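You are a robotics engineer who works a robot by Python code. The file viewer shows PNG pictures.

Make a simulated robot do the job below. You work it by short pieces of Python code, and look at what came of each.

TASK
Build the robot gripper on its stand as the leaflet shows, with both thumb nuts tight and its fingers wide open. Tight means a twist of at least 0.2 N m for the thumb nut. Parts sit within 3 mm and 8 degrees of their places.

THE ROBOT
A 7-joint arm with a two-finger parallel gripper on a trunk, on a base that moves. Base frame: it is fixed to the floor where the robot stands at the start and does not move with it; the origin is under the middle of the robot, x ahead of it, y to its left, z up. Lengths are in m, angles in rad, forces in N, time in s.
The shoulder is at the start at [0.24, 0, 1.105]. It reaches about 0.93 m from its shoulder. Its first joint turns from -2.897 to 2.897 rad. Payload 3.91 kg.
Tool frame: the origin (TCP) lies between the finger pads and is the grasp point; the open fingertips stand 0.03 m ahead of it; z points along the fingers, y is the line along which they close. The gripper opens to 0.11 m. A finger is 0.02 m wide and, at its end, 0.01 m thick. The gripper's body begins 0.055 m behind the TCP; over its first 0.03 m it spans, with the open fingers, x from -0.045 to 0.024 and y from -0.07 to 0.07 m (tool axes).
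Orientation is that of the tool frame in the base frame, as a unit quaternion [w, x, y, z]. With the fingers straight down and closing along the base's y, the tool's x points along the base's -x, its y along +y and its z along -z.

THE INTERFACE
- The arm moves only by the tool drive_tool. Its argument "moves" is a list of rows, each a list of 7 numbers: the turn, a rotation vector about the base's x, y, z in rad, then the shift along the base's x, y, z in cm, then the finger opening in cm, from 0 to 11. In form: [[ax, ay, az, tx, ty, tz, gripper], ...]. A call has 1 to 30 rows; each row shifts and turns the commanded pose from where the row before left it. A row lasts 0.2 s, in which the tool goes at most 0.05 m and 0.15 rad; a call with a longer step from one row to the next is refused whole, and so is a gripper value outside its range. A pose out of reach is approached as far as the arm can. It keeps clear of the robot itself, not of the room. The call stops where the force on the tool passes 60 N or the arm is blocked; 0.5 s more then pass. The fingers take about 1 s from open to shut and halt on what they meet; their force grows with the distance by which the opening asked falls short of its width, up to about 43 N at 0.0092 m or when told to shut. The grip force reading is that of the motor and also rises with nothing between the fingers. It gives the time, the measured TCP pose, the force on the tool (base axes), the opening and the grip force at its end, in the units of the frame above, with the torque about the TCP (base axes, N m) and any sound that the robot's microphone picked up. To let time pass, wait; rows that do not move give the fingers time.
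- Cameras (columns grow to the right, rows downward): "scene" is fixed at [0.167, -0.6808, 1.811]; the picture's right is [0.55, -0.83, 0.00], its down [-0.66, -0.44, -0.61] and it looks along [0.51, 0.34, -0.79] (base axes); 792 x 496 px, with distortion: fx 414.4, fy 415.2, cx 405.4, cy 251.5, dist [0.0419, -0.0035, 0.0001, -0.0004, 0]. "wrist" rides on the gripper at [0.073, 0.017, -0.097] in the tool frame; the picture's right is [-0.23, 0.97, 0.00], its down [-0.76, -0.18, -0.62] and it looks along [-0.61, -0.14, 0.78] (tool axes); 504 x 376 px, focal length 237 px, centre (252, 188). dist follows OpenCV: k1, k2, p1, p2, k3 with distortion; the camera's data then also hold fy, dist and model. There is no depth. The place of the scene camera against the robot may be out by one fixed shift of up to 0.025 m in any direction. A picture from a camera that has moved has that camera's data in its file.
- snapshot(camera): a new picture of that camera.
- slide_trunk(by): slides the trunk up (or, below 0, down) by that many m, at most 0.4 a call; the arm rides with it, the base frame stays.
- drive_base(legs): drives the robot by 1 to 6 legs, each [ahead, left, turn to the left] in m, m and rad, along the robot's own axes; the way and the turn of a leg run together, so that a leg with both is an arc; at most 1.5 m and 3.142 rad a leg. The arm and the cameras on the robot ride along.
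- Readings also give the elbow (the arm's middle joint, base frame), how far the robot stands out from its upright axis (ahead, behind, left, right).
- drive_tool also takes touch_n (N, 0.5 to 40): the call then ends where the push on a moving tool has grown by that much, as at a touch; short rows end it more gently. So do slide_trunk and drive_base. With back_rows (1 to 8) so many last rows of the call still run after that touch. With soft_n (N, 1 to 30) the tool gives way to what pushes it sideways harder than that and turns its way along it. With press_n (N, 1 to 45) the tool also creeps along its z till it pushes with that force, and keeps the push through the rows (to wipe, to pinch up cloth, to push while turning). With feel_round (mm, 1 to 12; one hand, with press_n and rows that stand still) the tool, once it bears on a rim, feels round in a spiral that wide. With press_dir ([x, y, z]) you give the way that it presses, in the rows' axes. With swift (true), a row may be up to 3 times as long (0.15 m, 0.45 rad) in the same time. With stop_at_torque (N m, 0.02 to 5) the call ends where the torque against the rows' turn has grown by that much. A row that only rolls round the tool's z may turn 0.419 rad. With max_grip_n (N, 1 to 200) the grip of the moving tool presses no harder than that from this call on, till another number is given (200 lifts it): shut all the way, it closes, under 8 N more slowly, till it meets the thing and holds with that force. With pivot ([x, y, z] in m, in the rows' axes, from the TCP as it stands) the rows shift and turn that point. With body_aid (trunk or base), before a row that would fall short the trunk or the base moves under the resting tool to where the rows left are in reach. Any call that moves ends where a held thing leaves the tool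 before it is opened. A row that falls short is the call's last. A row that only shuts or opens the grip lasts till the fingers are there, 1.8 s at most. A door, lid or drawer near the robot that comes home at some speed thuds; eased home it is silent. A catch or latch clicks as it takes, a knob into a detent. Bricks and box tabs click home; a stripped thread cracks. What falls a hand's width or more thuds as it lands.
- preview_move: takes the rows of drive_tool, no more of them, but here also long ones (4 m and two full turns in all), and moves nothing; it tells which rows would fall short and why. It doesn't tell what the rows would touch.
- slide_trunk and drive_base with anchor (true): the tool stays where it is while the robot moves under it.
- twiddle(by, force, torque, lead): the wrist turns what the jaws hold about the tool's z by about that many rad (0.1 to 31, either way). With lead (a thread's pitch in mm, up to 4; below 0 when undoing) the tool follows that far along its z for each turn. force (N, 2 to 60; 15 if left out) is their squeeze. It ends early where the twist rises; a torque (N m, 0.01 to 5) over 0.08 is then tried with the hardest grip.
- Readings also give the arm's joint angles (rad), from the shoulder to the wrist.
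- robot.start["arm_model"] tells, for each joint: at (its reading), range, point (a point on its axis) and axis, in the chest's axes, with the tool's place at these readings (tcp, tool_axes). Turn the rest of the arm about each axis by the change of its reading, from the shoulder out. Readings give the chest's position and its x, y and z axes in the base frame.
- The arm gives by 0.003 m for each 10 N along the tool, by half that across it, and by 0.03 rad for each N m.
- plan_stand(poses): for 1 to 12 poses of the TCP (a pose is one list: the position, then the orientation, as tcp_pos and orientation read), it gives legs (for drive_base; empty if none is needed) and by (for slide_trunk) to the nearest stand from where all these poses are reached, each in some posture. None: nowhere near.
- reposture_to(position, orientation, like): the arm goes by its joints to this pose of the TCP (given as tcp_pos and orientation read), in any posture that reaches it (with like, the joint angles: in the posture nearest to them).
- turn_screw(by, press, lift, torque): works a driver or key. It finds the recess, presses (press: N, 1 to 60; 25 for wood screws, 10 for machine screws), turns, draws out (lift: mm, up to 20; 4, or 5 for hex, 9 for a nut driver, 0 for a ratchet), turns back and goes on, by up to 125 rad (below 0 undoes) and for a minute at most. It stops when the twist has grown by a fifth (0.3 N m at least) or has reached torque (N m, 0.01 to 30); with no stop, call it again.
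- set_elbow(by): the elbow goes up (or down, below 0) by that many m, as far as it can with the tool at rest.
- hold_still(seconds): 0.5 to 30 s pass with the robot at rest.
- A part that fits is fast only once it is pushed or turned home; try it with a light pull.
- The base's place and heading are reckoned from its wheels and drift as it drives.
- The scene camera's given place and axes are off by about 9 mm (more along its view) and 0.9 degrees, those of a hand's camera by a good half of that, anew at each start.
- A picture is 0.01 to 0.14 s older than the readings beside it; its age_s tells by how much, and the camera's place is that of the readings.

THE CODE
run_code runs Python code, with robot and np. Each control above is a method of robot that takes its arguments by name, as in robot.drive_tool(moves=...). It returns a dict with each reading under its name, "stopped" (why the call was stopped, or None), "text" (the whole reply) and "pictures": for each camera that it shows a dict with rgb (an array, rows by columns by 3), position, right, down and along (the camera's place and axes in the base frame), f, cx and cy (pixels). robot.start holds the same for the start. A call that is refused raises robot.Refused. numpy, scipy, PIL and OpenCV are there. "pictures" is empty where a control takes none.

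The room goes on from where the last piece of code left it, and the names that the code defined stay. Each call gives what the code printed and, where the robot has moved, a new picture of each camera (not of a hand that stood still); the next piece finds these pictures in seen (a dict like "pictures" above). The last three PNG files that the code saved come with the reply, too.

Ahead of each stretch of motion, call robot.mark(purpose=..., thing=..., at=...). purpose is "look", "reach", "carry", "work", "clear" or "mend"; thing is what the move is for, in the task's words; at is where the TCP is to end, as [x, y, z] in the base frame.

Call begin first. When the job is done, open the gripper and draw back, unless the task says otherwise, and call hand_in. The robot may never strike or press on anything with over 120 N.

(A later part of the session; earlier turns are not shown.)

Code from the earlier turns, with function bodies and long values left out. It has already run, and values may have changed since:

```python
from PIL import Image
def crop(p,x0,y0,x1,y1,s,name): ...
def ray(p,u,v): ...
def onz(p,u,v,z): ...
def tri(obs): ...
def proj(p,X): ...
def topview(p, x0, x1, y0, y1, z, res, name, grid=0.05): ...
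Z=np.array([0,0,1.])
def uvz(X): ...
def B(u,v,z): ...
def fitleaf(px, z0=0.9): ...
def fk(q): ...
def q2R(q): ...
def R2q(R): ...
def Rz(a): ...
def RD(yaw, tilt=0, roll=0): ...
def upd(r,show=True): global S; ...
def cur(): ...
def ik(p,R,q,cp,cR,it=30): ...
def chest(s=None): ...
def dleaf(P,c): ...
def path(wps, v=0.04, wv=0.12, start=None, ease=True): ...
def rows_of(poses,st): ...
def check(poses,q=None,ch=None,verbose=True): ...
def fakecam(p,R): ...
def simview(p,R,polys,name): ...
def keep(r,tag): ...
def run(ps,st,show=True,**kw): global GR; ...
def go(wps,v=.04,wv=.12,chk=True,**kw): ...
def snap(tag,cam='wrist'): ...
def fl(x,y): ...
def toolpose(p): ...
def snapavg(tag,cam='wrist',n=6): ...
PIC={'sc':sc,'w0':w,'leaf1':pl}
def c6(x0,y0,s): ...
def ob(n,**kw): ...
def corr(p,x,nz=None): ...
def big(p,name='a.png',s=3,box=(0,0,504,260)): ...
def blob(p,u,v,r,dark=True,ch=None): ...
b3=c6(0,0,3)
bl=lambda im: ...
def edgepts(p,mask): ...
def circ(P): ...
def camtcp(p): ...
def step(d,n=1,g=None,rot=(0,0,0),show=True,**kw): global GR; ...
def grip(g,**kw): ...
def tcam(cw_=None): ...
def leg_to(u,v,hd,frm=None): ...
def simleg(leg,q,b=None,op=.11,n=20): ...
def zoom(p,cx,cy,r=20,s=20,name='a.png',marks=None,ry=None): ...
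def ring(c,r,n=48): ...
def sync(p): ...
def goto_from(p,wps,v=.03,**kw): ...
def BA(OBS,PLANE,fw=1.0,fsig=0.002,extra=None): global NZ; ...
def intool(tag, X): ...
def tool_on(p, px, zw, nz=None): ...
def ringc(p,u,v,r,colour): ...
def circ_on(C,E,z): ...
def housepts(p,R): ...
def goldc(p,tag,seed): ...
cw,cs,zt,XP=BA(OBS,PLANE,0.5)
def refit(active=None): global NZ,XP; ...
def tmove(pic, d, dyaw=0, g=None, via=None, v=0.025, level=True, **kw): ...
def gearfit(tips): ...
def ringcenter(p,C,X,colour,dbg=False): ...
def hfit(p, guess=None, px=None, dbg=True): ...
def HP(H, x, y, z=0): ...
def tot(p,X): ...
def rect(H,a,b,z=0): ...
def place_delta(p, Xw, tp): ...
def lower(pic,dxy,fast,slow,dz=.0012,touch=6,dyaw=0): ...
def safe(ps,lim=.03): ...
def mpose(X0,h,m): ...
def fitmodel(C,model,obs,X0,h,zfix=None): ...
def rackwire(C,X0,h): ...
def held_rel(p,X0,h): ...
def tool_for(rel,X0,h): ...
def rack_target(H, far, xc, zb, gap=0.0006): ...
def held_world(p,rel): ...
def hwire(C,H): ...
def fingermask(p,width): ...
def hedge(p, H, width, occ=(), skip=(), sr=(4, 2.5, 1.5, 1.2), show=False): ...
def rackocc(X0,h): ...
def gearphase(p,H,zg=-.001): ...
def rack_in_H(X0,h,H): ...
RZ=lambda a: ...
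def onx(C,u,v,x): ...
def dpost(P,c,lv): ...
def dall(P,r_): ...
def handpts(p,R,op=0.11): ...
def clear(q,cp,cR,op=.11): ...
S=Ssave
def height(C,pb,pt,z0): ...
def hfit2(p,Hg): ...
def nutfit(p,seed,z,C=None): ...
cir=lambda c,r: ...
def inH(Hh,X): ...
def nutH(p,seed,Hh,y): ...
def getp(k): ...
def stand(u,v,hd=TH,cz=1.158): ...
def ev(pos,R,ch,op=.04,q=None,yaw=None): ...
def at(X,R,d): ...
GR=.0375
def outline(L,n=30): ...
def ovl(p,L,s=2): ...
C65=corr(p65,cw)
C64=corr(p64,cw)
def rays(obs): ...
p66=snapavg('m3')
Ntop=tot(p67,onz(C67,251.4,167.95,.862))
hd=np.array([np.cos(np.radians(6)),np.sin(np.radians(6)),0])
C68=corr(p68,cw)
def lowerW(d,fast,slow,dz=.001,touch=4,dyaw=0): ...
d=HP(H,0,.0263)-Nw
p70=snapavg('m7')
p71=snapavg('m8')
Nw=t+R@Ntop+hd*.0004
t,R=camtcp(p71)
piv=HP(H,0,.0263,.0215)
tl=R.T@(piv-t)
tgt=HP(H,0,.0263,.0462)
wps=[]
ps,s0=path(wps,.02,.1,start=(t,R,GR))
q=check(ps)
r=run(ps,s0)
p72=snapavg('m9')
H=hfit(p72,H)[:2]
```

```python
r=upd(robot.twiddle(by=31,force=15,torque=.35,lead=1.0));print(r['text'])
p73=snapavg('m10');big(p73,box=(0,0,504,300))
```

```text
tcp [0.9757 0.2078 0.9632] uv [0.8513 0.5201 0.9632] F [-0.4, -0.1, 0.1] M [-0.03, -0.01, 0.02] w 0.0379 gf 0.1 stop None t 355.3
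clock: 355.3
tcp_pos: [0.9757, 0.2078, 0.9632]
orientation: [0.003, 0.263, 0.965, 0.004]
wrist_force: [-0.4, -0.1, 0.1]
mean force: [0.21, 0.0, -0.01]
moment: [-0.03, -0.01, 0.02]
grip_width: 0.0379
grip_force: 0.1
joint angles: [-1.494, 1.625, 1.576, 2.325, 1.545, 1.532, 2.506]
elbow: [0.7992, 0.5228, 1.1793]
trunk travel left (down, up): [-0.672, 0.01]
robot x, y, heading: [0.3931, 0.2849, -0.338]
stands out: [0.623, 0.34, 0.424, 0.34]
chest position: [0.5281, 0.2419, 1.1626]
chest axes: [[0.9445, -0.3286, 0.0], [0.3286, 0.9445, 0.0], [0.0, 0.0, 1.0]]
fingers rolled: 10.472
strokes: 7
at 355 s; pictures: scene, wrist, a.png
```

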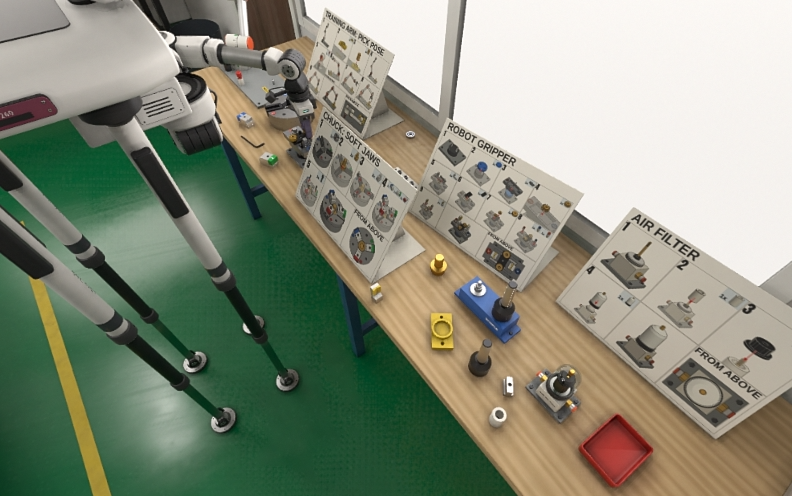

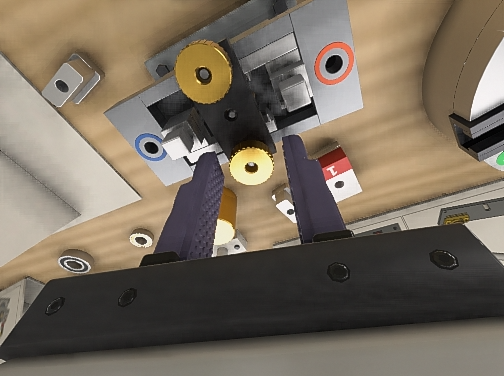

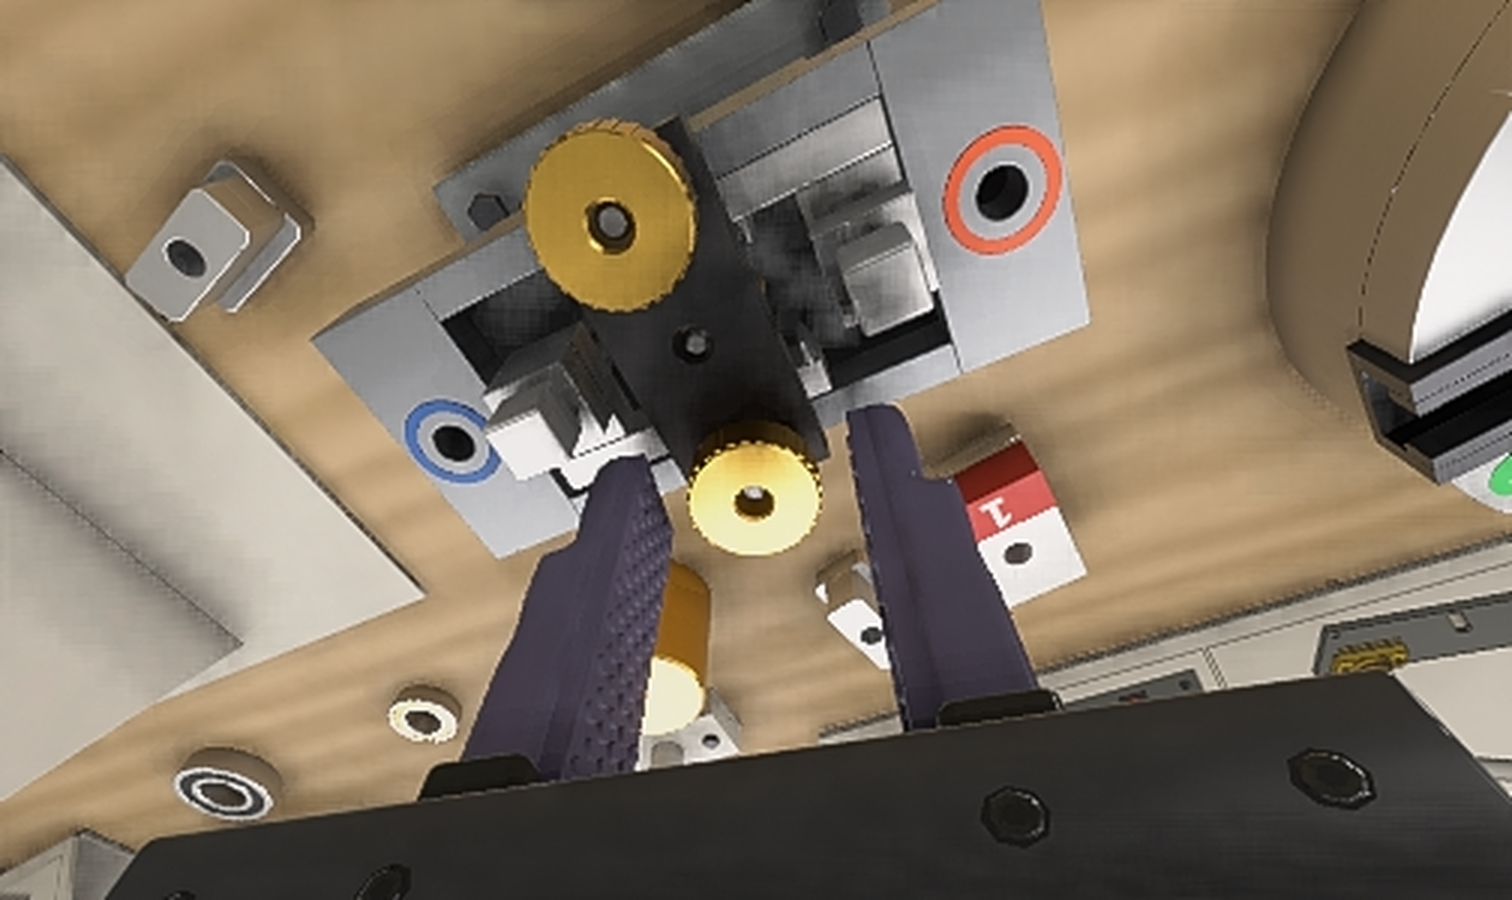

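```python
r=upd(robot.twiddle(by=31,force=15,torque=.35,lead=1.0));print(r['text'])
p74=snapavg('m11');big(p74,box=(0,0,504,300))
```

```text
tcp [0.975  0.2093 0.9618] uv [0.8501 0.5213 0.9618] F [-0.2, 0.3, -0.1] M [0.01, -0.01, 0.02] w 0.0379 gf 0.0 stop None t 418.7
clock: 418.7
tcp_pos: [0.975, 0.2093, 0.9618]
orientation: [0.006, 0.202, 0.979, -0.002]
wrist_force: [-0.2, 0.3, -0.1]
mean force: [0.78, -0.99, -0.16]
moment: [0.01, -0.01, 0.02]
grip_width: 0.0379
grip_force: 0.0
joint angles: [-1.501, 1.569, 1.553, 2.325, 1.567, 1.576, 2.389]
elbow: [0.7966, 0.5262, 1.1598]
trunk travel left (down, up): [-0.678, 0.005]
robot x, y, heading: [0.3931, 0.2849, -0.338]
stands out: [0.623, 0.34, 0.423, 0.34]
chest position: [0.5285, 0.2416, 1.1598]
chest axes: [[0.9445, -0.3286, 0.0], [0.3286, 0.9445, 0.0], [0.0, 0.0, 1.0]]
fingers rolled: 15.708
strokes: 6
at 419 s; pictures: scene, wrist, a.png
```

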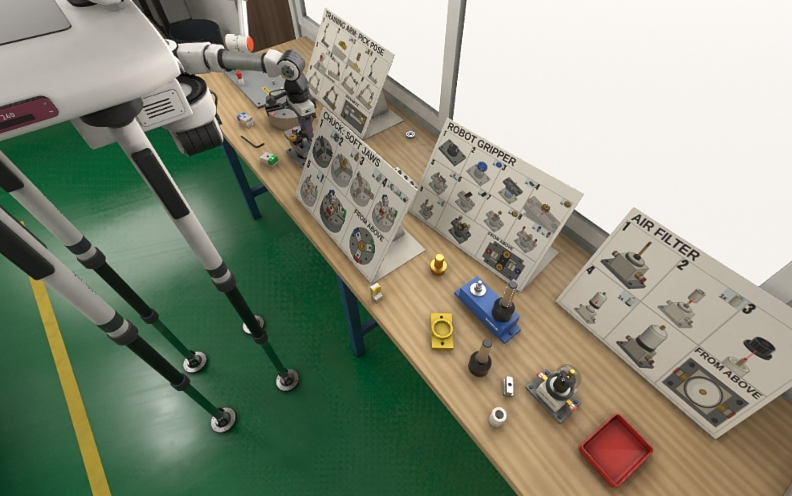

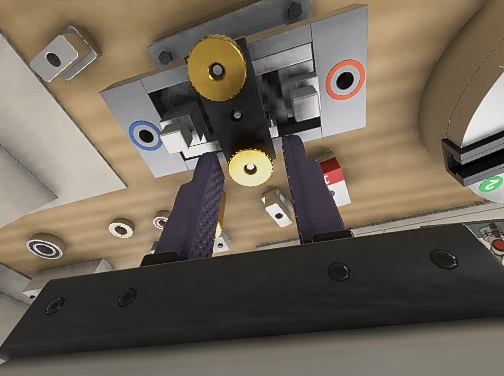

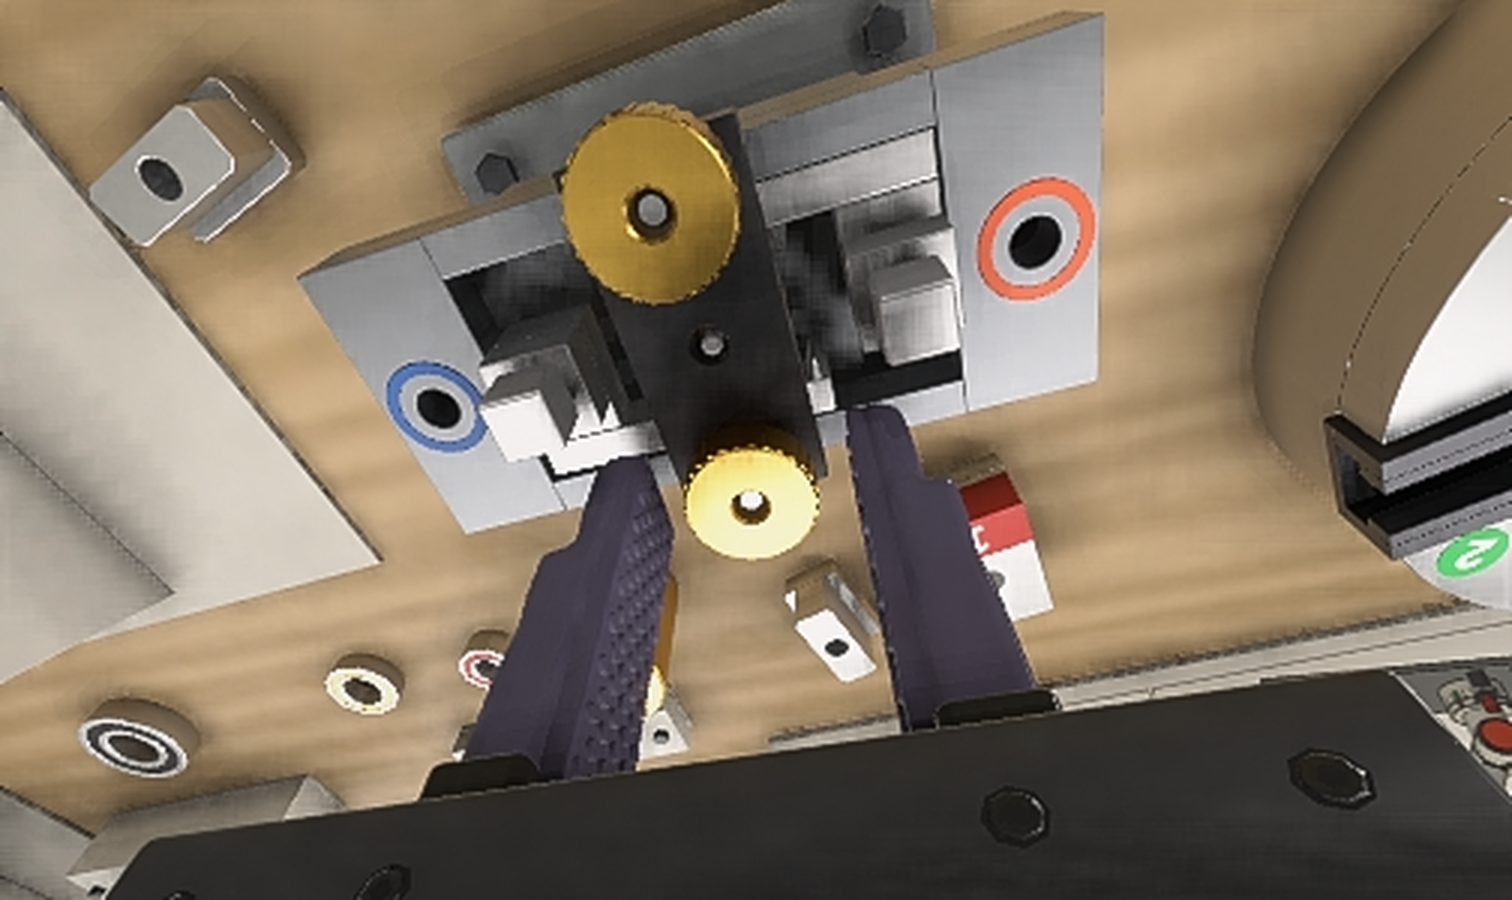

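```python
r=upd(robot.twiddle(by=8,force=15,torque=.35,lead=1.0));print(r['text'])
p75=snapavg('m12');big(p75,box=(0,0,504,300))
```

```text
tcp [0.9747 0.2099 0.9591] uv [0.8496 0.5217 0.9591] F [0.1, 0.1, -0.7] M [-0.01, -0.01, -0.02] w 0.0369 gf 0.0 stop None t 459.1
clock: 459.1
tcp_pos: [0.9747, 0.2099, 0.9591]
orientation: [0.003, -0.496, 0.868, -0.007]
wrist_force: [0.1, 0.1, -0.7]
mean force: [-0.15, -0.25, -0.21]
moment: [-0.01, -0.01, -0.02]
grip_width: 0.0369
grip_force: 0.0
joint angles: [-1.496, 1.77, 1.649, 2.328, 1.485, 1.365, 0.951]
elbow: [0.7938, 0.5202, 1.2297]
trunk travel left (down, up): [-0.675, 0.008]
robot x, y, heading: [0.3931, 0.2849, -0.338]
stands out: [0.631, 0.34, 0.424, 0.34]
chest position: [0.5284, 0.2416, 1.1617]
chest axes: [[0.9445, -0.3286, 0.0], [0.3286, 0.9445, 0.0], [0.0, 0.0, 1.0]]
fingers rolled: 7.994
strokes: 4
at 459 s; pictures: scene, wrist, a.png
```

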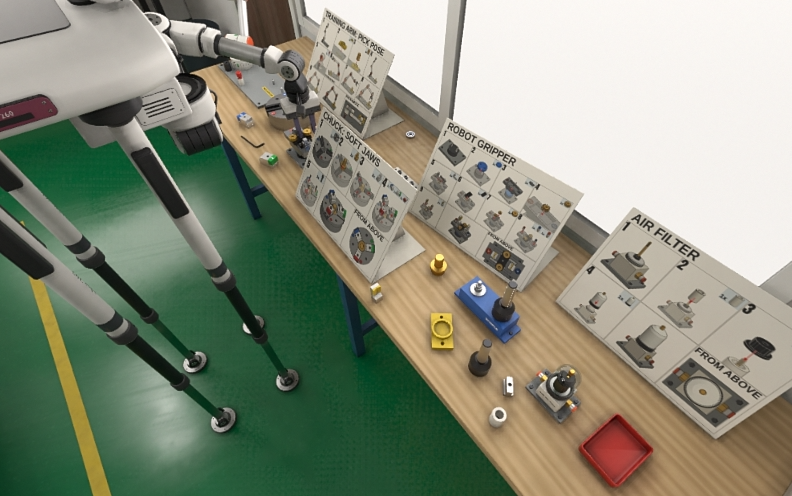

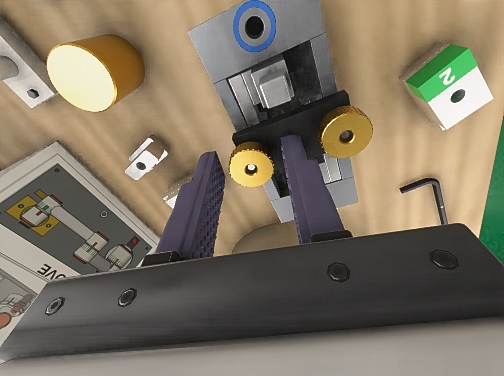

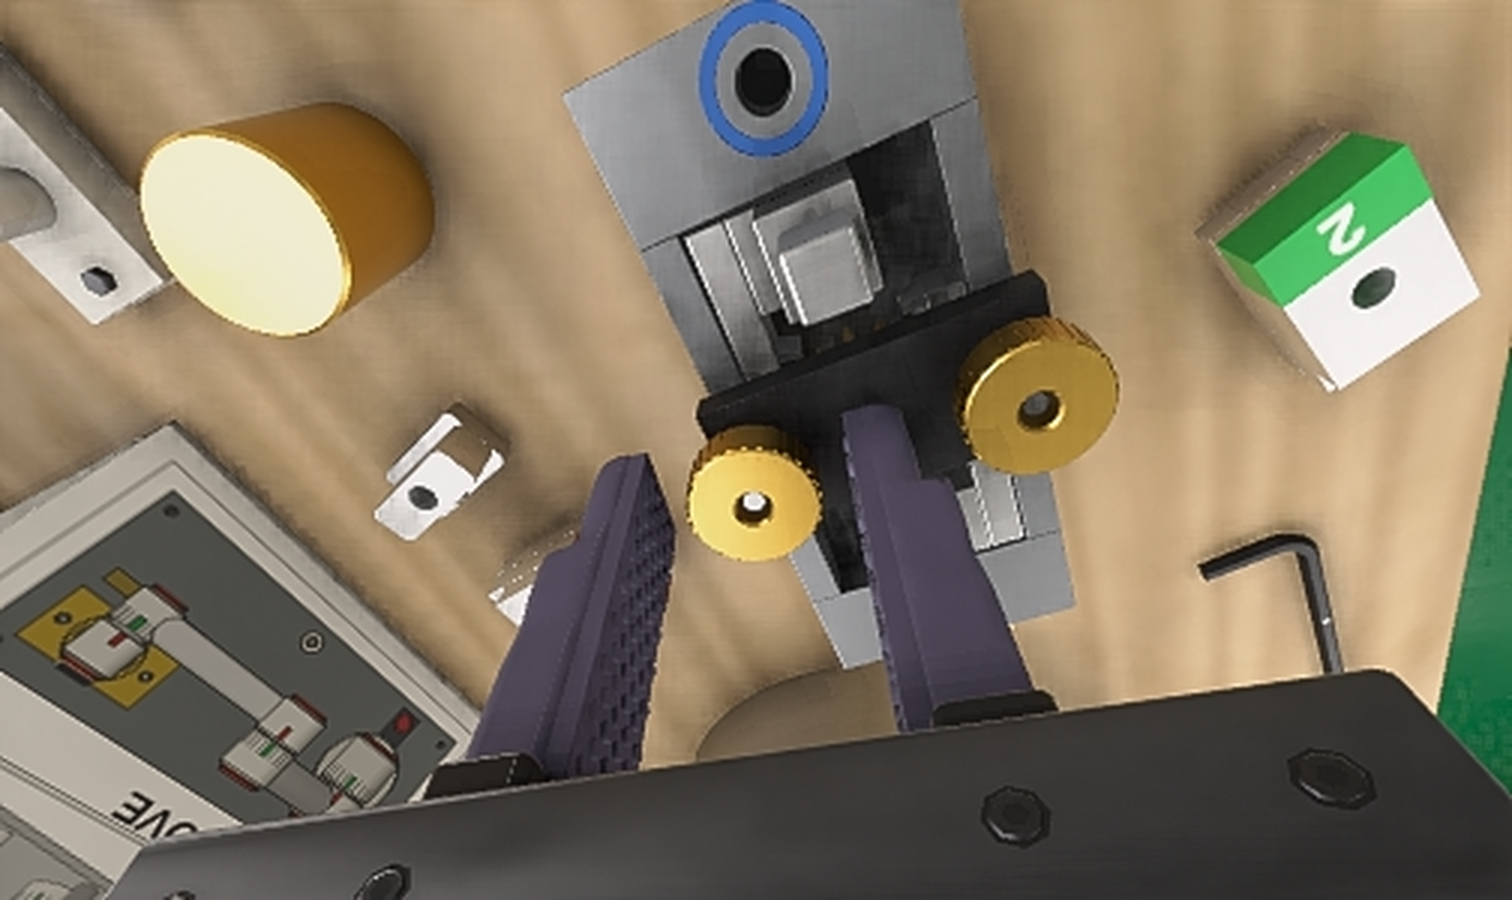

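```python
W=Image.new('RGB',(1560,1560))
for i,p in enumerate([p72,p73,p74,p75]):
    W.paste(zoom(p,251,162,26,15,None),((i%2)*780,(i//2)*780))
W.save('a.png')
for p in [p72,p73,p74]:
    Hh=hfit(p,H)[:2];print(tot(p,HP(Hh,0,.0263,.021)).round(4))
```

```text
zoom None c6(225,136,15)
zoom None c6(225,136,15)
zoom None c6(225,136,15)
zoom None c6(225,136,15)
b 72 0.00883 4e-05
r 52 0.00883 0.00015
housing [0.8238 0.52   0.9191] hd 70.96
[0.0005 0.0001 0.0252]
b 62 0.00891 6e-05
r 72 0.00892 3e-05
housing [0.8233 0.5209 0.9204] hd 70.98
[0.0008 0.0001 0.023 ]
b 65 0.00884 6e-05
r 72 0.00887 5e-05
housing [0.8228 0.5186 0.9195] hd 69.53
[ 0.0007 -0.0004  0.0197]
at 459 s; pictures: a.png
```

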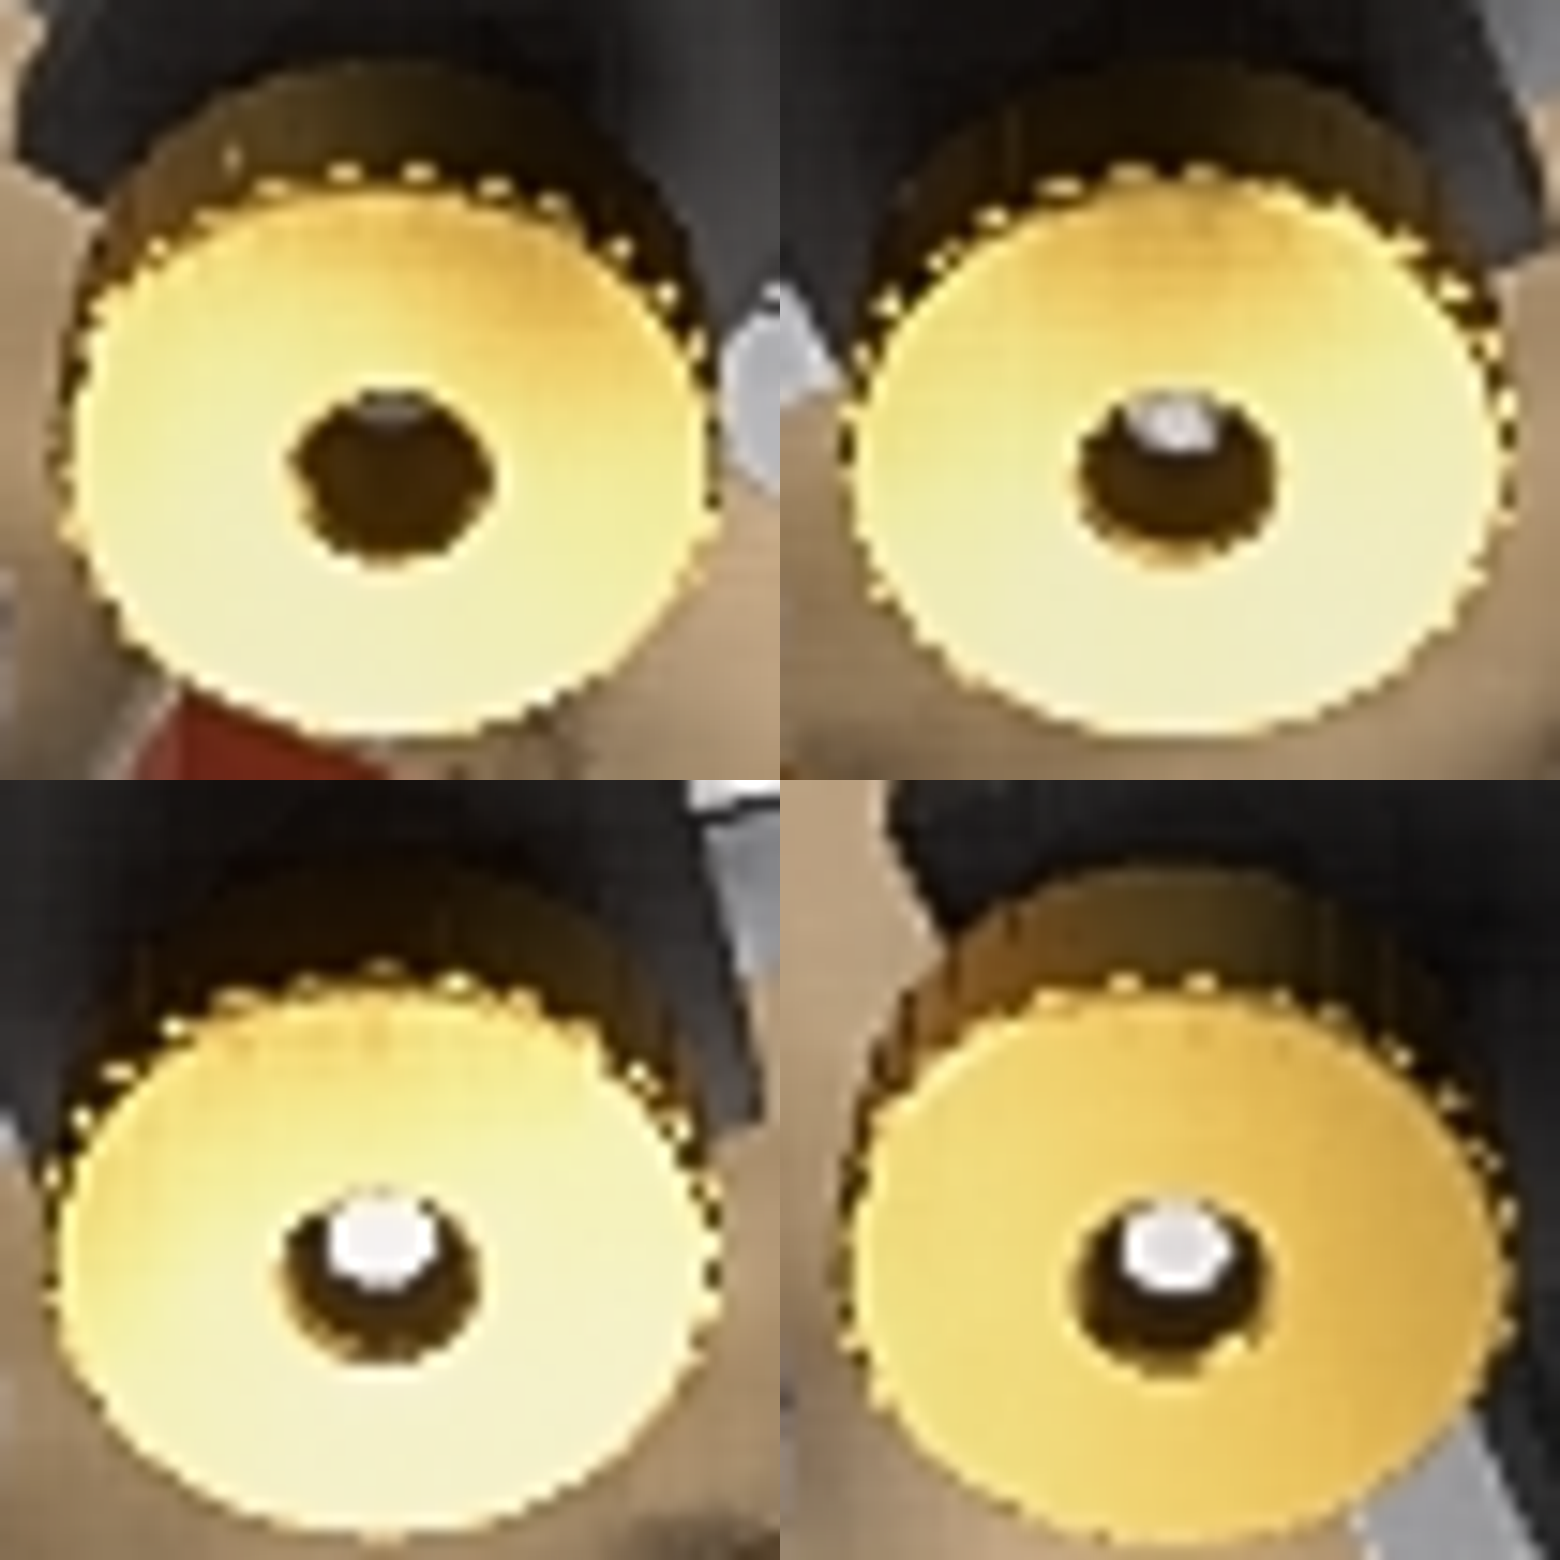

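```python
r=step([0,0,.002],1,.012,max_grip_n=200)
r=grip(.012)
r=upd(robot.drive_tool(moves=[[0,0,-.012,0,0,0,GR*100]]*30,stop_at_torque=.35));print(r['text'])
```

```text
tcp [0.9752 0.2081 0.9616] uv [0.8507 0.5202 0.9616] F [-0.1, -0.1, 0.5] M [0.01, 0.06, 0.02] w 0.0235 gf 42.7 stop None t 459.9
tcp [0.9752 0.2081 0.9616] uv [0.8507 0.5202 0.9616] F [-0.9, -0.3, -0.6] M [0.03, -0.01, 0.02] w 0.0234 gf 43.0 stop None t 460.2
tcp [0.9753 0.2083 0.9616] uv [0.8507 0.5204 0.9616] F [-0.5, 1.3, -0.7] M [-0.01, 0.01, -0.04] w 0.0234 gf 42.8 stop stopped in row 9: the torque grew by the amount asked; the commanded pose is now the measured one t 463.6
clock: 463.6
tcp_pos: [0.9753, 0.2083, 0.9616]
orientation: [0.003, -0.462, 0.887, -0.007]
wrist_force: [-0.5, 1.3, -0.7]
moment: [-0.01, 0.01, -0.04]
grip_width: 0.0234
grip_force: 42.8
joint angles: [-1.497, 1.77, 1.642, 2.328, 1.48, 1.37, 1.03]
elbow: [0.7976, 0.5161, 1.2309]
joints allow a turn about the tool's z of: [1.92, -3.84]
trunk travel left (down, up): [-0.677, 0.006]
robot x, y, heading: [0.3931, 0.2849, -0.338]
stands out: [0.632, 0.34, 0.424, 0.34]
chest position: [0.5284, 0.2416, 1.1617]
chest axes: [[0.9445, -0.3286, 0.0], [0.3286, 0.9445, 0.0], [0.0, 0.0, 1.0]]
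stopped in row 9: the torque grew by the amount asked; the commanded pose is now the measured one
at 464 s; pictures: scene, wrist
```

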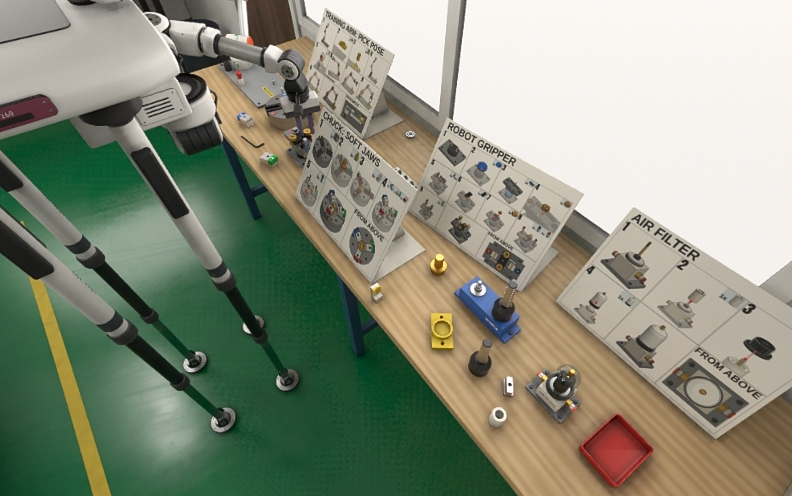

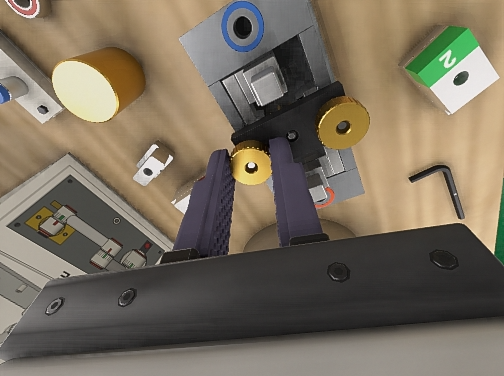

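```python
p=PIC['leaf1'];I=Image.fromarray(p['rgb']).crop((145,45,385,185)).rotate(180).resize((1560,910),Image.LANCZOS);I.save('a.png')
q=np.array(S['joint angles']);ch=chest()
for yaw in (-19,20,40,55,71,120,161,200,230,251):
    out=[]
    for pos in (HP(H,-.0596,0,.036),HP(H,.0596,0,.036),B(1.0,.413,.901),B(1.0,.369,.901)):
        qq=q.copy();qq[6]=np.clip(1.03+np.radians(55-yaw),-2.8,2.8);qq,e=ik(pos,RD(yaw),qq,*ch,it=100);o,_=clear(qq,*ch,.03);k=min(o,key=lambda k:o[k][0]);out.append((k,round(float(o[k][0]),3),o[k][1],round(float(qq[6]),2)))
    print(yaw,out)
```

```text
-19 [('hand', 0.021, 'chuck', 2.1), ('hand', 0.057, 'chuckbody', 2.5), ('hand', 0.038, 'gold', 2.21), ('hand', 0.047, 'arm', 2.12)]
20 [('hand', 0.032, 'chuck', 1.42), ('hand', 0.066, 'chuckbody', 1.82), ('hand', 0.022, 'gold', 1.53), ('hand', 0.048, 'gold', 1.44)]
40 [('hand', 0.028, 'chuck', 1.07), ('hand', 0.074, 'chuckbody', 1.47), ('hand', 0.022, 'gold', 1.18), ('hand', 0.047, 'gold', 1.09)]
55 [('hand', 0.006, 'chuck', 0.81), ('hand', 0.073, 'chuckbody', 1.21), ('hand', 0.022, 'gold', 0.92), ('hand', 0.048, 'gold', 0.83)]
71 [('hand', 0.003, 'chuck', 0.53), ('hand', 0.066, 'chuckbody', 0.93), ('hand', 0.018, 'arm', 0.64), ('hand', 0.052, 'gold', 0.55)]
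120 [('hand', 0.023, 'chuck', -0.33), ('hand', 0.057, 'chuckbody', 0.08), ('hand', 0.025, 'arm', -0.21), ('hand', 0.056, 'arm', -0.3)]
161 [('hand', 0.02, 'chuck', -1.04), ('hand', 0.057, 'chuckbody', -0.64), ('hand', 0.038, 'gold', -0.93), ('hand', 0.051, 'gold', -1.02)]
200 [('hand', 0.013, 'chuck', -1.72), ('hand', 0.066, 'chuckbody', -1.32), ('hand', 0.022, 'gold', -1.61), ('hand', 0.047, 'arm', -1.7)]
230 [('wrist', 0.04, 'chuck', -2.25), ('hand', 0.075, 'chuckbody', -1.84), ('hand', 0.023, 'gold', -2.13), ('hand', 0.04, 'arm', -2.22)]
251 [('wrist', 0.04, 'chuck', -2.61), ('hand', 0.066, 'chuckbody', -2.21), ('hand', 0.021, 'gold', -2.5), ('hand', 0.052, 'gold', -2.59)]
at 464 s; pictures: a.png
```

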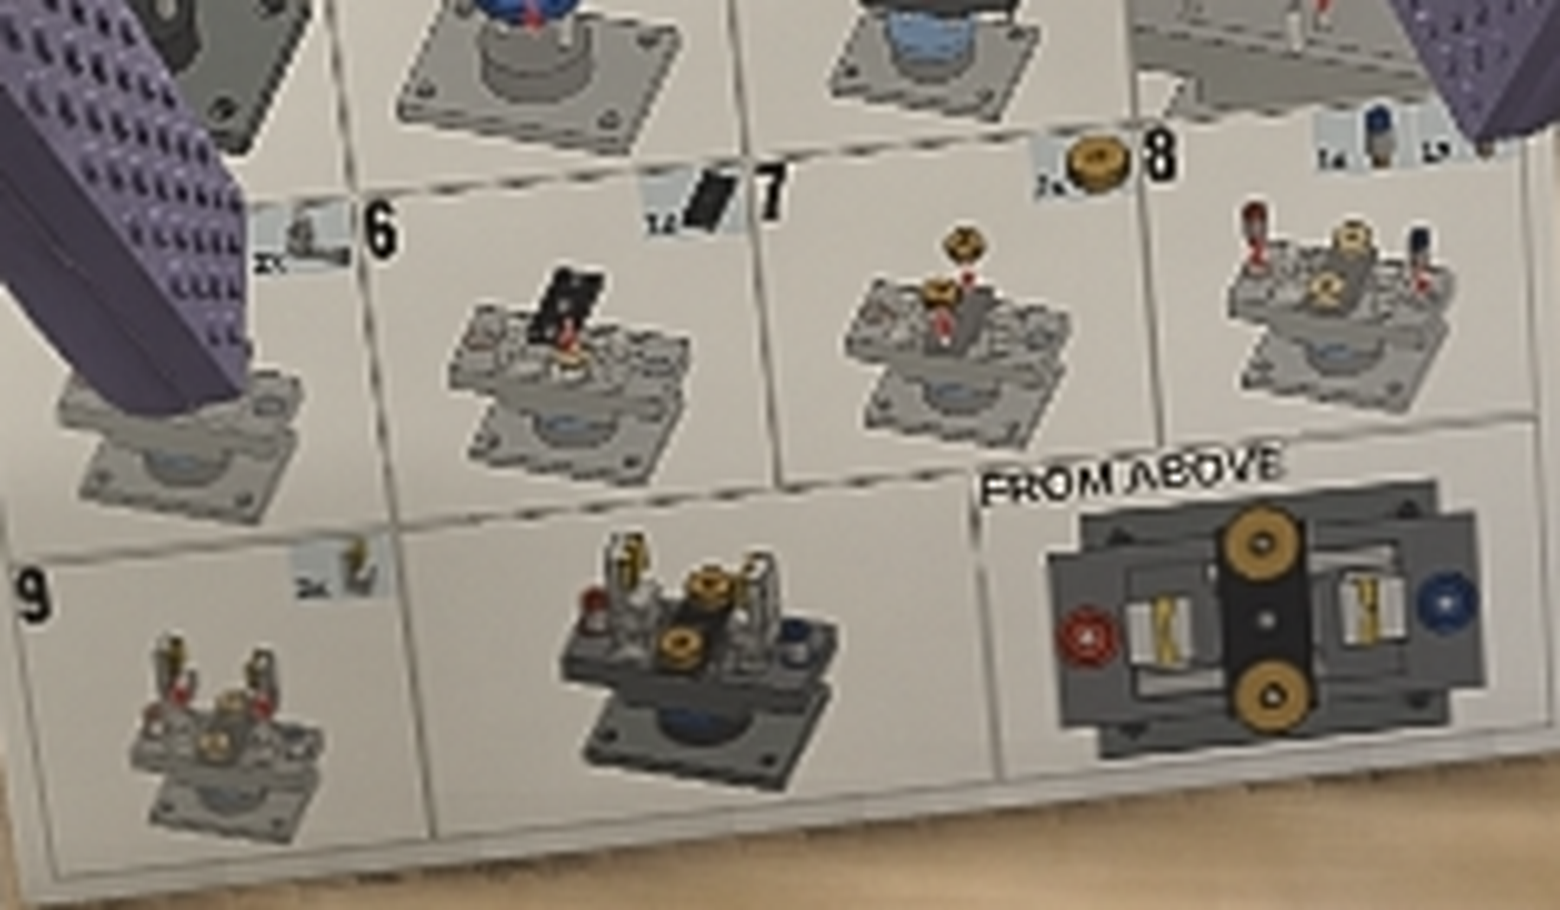

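```python
robot.mark(purpose='clear',thing='second thumb nut',at=[float(a) for a in cur()[0]+Z*.03])
r=grip(.036)
t,R=cur();FR=B(1.0002,.3692,.8865)
robot.mark(purpose='reach',thing='red fitting',at=[float(a) for a in FR+Z*.0155])
wps=[(t+Z*.025,RD(55),.036),(B(.94,.475,.985),RD(62),.032),(B(.992,.39,.955),RD(70),.03),(FR+Z*.042,RD(71),.03)]
ps,s0=path(wps,.035);ps.append(ps[-1]);q=check(ps);safe(ps,.025)
r=run(ps,s0)
p76=snapavg('f1');big(p76,box=(0,0,504,300))
```

```text
tcp [0.9753 0.2082 0.9616] uv [0.8508 0.5203 0.9616] F [-0.4, 1.2, 0.0] M [0.0, 0.02, 0.03] w 0.0365 gf 0.0 stop None t 464.4
10 rows; clear {'upper': (0.23, 'chuck'), 'elbow': (0.214, 'chuckbody'), 'fore': (0.085, 'chuck'), 'wrist': (0.081, 'chuck'), 'hand': (0.036, 'gold')} ikerr 0.0000 lim 0.25 q [-0.84  1.72  1.76  1.87  1.48  1.35  0.56] elbow uv [0.78 0.65 1.21]
tcp [1.0644 0.0156 0.9298] uv [0.9988 0.3683 0.9298] F [-0.3, -0.4, 0.0] M [0.03, 0.0, 0.02] w 0.0299 gf 0.1 stop None t 467.0
at 467 s; pictures: scene, wrist, a.png
```

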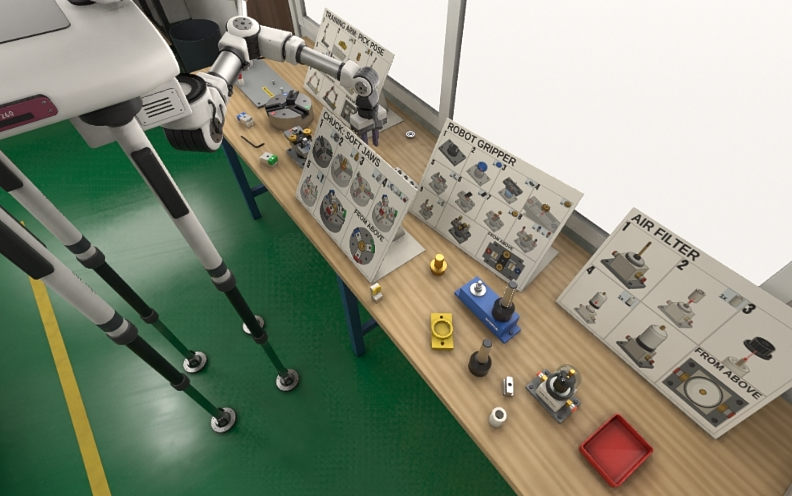

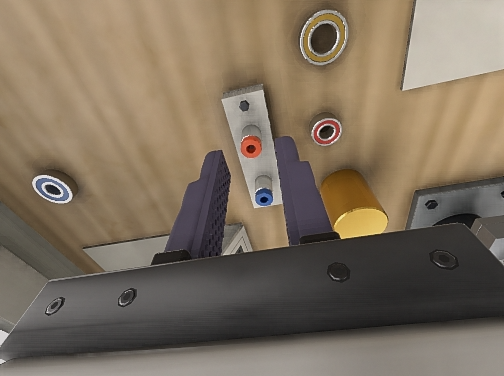

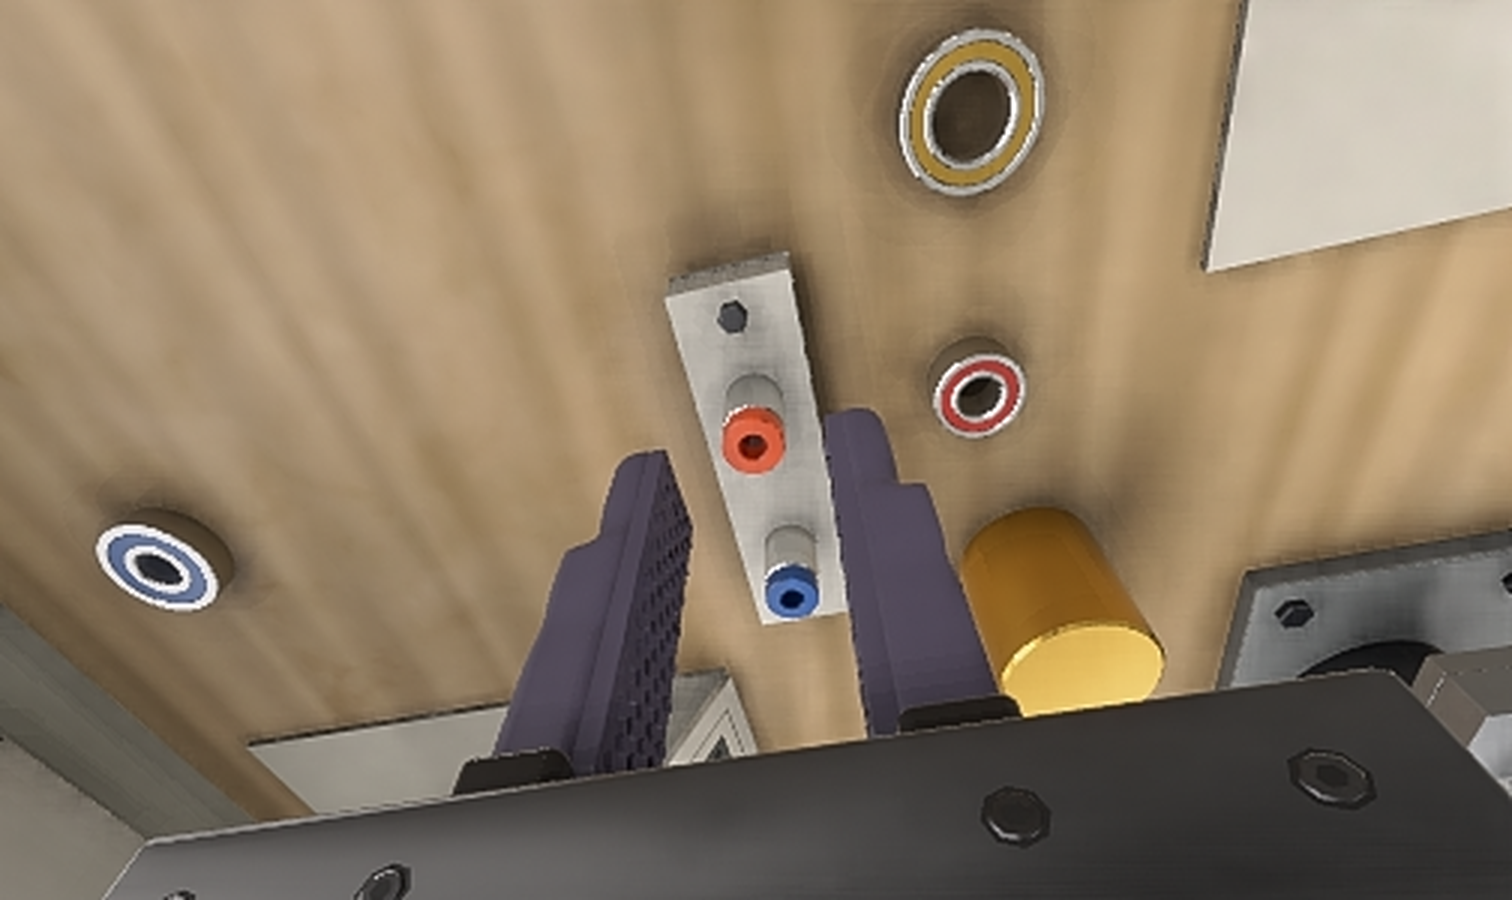

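```python
C76=corr(p76,cw)
I1=zoom(p76,251,142,22,16,None);I2=zoom(p76,264,192,22,16,None);W=Image.new('RGB',(1410,704));W.paste(I1,(0,0));W.paste(I2,(706,0));W.save('a.png')
C66=corr(p66,cw)
X,e=rays([(C76,b3(753,446)),(C68,b3(258,537))]);print('red',uvz(X).round(4),e,tot(p76,X).round(4))
Xb,e=rays([(C76,b3(792,598)),(C66,b3(1232,331)),(C65,b3(1091,261)),(C64,c6(16,1,12)(986-720,350))]);print('blue',uvz(Xb).round(4),e)
for z in (.8865,.888): print(tot(p76,onz(C76,*b3(753,446),z)).round(4),uvz(onz(C76,*b3(753,446),z)).round(4),uvz(onz(C76,*b3(792,598),z)).round(4))
```

```text
zoom None c6(229,120,16)
zoom None c6(242,170,16)
red [0.9992 0.3687 0.8879] [array([-0.53,  1.01]), array([-0.49, -0.49])] [ 0.0004 -0.0006  0.0416]
blue [0.999  0.4128 0.8873] [array([-0.57,  0.25]), array([-2.85, -0.21]), array([2.48, 0.21]), array([ 0.03, -0.57])]
[ 0.0003 -0.0003  0.0431] [0.9988 0.3688 0.8865] [0.9986 0.4133 0.8865]
[ 0.0011 -0.0001  0.0416] [0.9987 0.368  0.888 ] [0.9984 0.4121 0.888 ]
at 467 s; pictures: a.png
```

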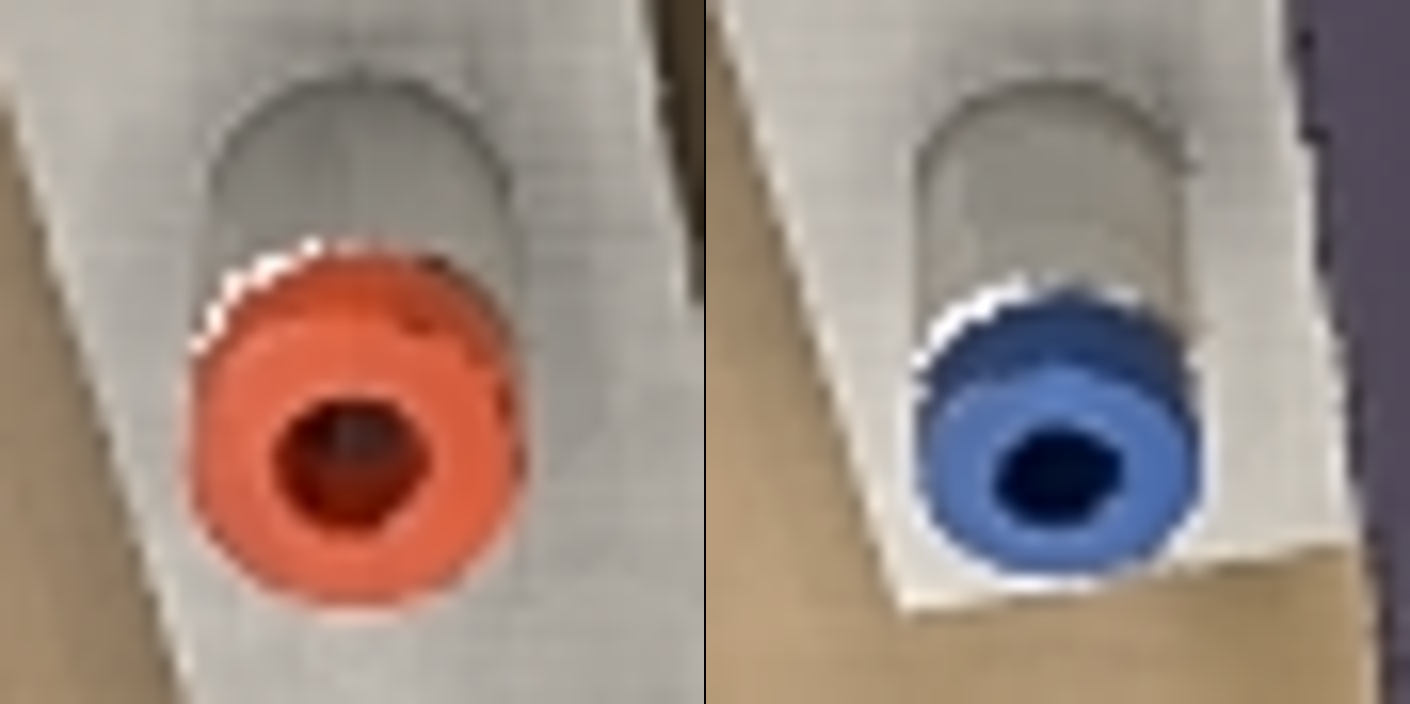

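```python
t,R=camtcp(p76);FR=onz(C76,*b3(753,446),.8872)
ps,s0=path([(FR+Z*.0155,RD(71),.026)],.012,start=(t,R,GR));ps.append(ps[-1]);r=run(ps,s0)
p77=snapavg('f2');C77=corr(p77,cw);zoom(p77,251,160,50,10,'a.png',[proj(C77,cir(FR,.0068))],ry=45)
```

```text
tcp [1.0653 0.0146 0.903 ] uv [1.     0.3676 0.903 ] F [0.5, -0.4, 1.4] M [0.0, -0.03, 0.02] w 0.0256 gf 0.0 stop None t 468.3
zoom a.png c6(201,115,10)
at 468 s; pictures: scene, wrist, a.png
```

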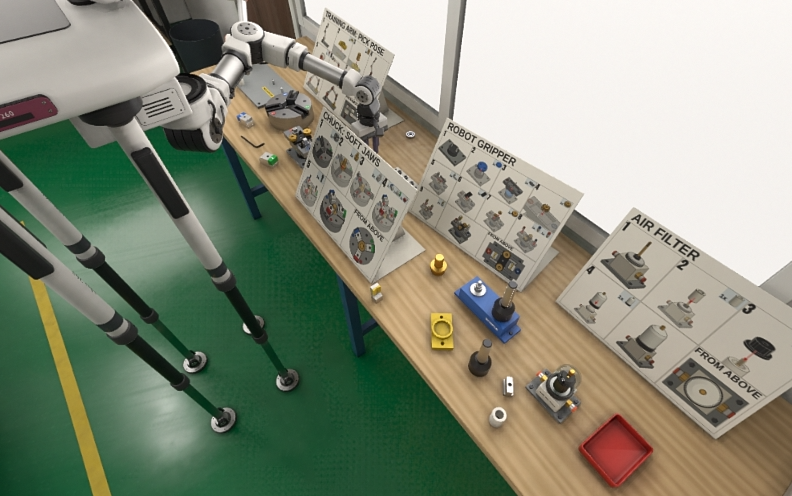

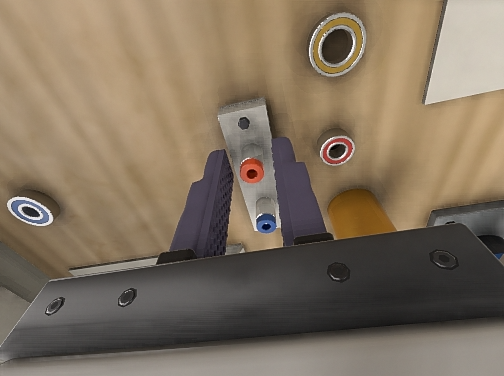

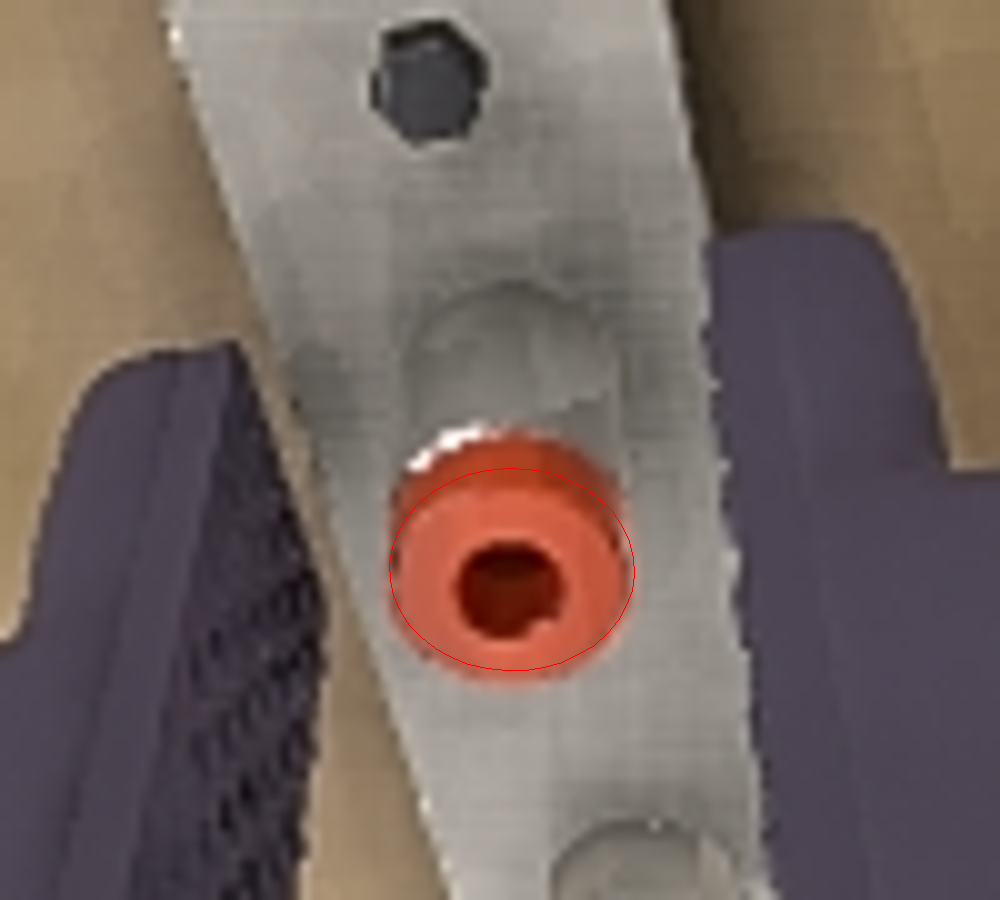

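```python
r=grip(.002)
p78=snapavg('f3')
robot.mark(purpose='carry',thing='red fitting',at=[float(a) for a in HP(H,.0596,0,.036)])
r=upd(robot.drive_tool(moves=[[0,0,0,0,0,.5,GR*100]]*5,touch_n=25));print(r['text'])
p79=snapavg('f4');I1=zoom(p78,251,155,38,10,None,ry=45);I2=zoom(p79,251,155,38,10,None,ry=45);W=Image.new('RGB',(1530,900));W.paste(I1,(0,0));W.paste(I2,(770,0));W.save('a.png')
```

```text
tcp [1.0653 0.0147 0.903 ] uv [0.9999 0.3677 0.903 ] F [-0.4, 0.3, 0.0] M [-0.01, 0.01, -0.01] w 0.0125 gf 43.1 stop None t 469.1
tcp [1.0654 0.0142 0.9272] uv [1.0002 0.3673 0.9272] F [0.2, -0.5, 0.8] M [-0.02, -0.01, 0.04] w 0.0125 gf 43.2 stop None t 470.6
clock: 470.6
tcp_pos: [1.0654, 0.0142, 0.9272]
orientation: [-0.001, -0.58, 0.814, 0.002]
wrist_force: [0.2, -0.5, 0.8]
moment: [-0.02, -0.01, 0.04]
grip_width: 0.0125
grip_force: 43.2
joint angles: [-0.834, 1.723, 1.761, 1.869, 1.477, 1.347, 0.557]
elbow: [0.951, 0.3494, 1.212]
joints allow a turn about the tool's z of: [2.443, -3.665]
trunk travel left (down, up): [-0.677, 0.006]
robot x, y, heading: [0.3931, 0.2849, -0.338]
stands out: [0.778, 0.34, 0.34, 0.34]
chest position: [0.5284, 0.2416, 1.1617]
chest axes: [[0.9445, -0.3286, 0.0], [0.3286, 0.9445, 0.0], [0.0, 0.0, 1.0]]
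zoom None c6(213,110,10)
zoom None c6(213,110,10)
at 471 s; pictures: scene, wrist, a.png
```

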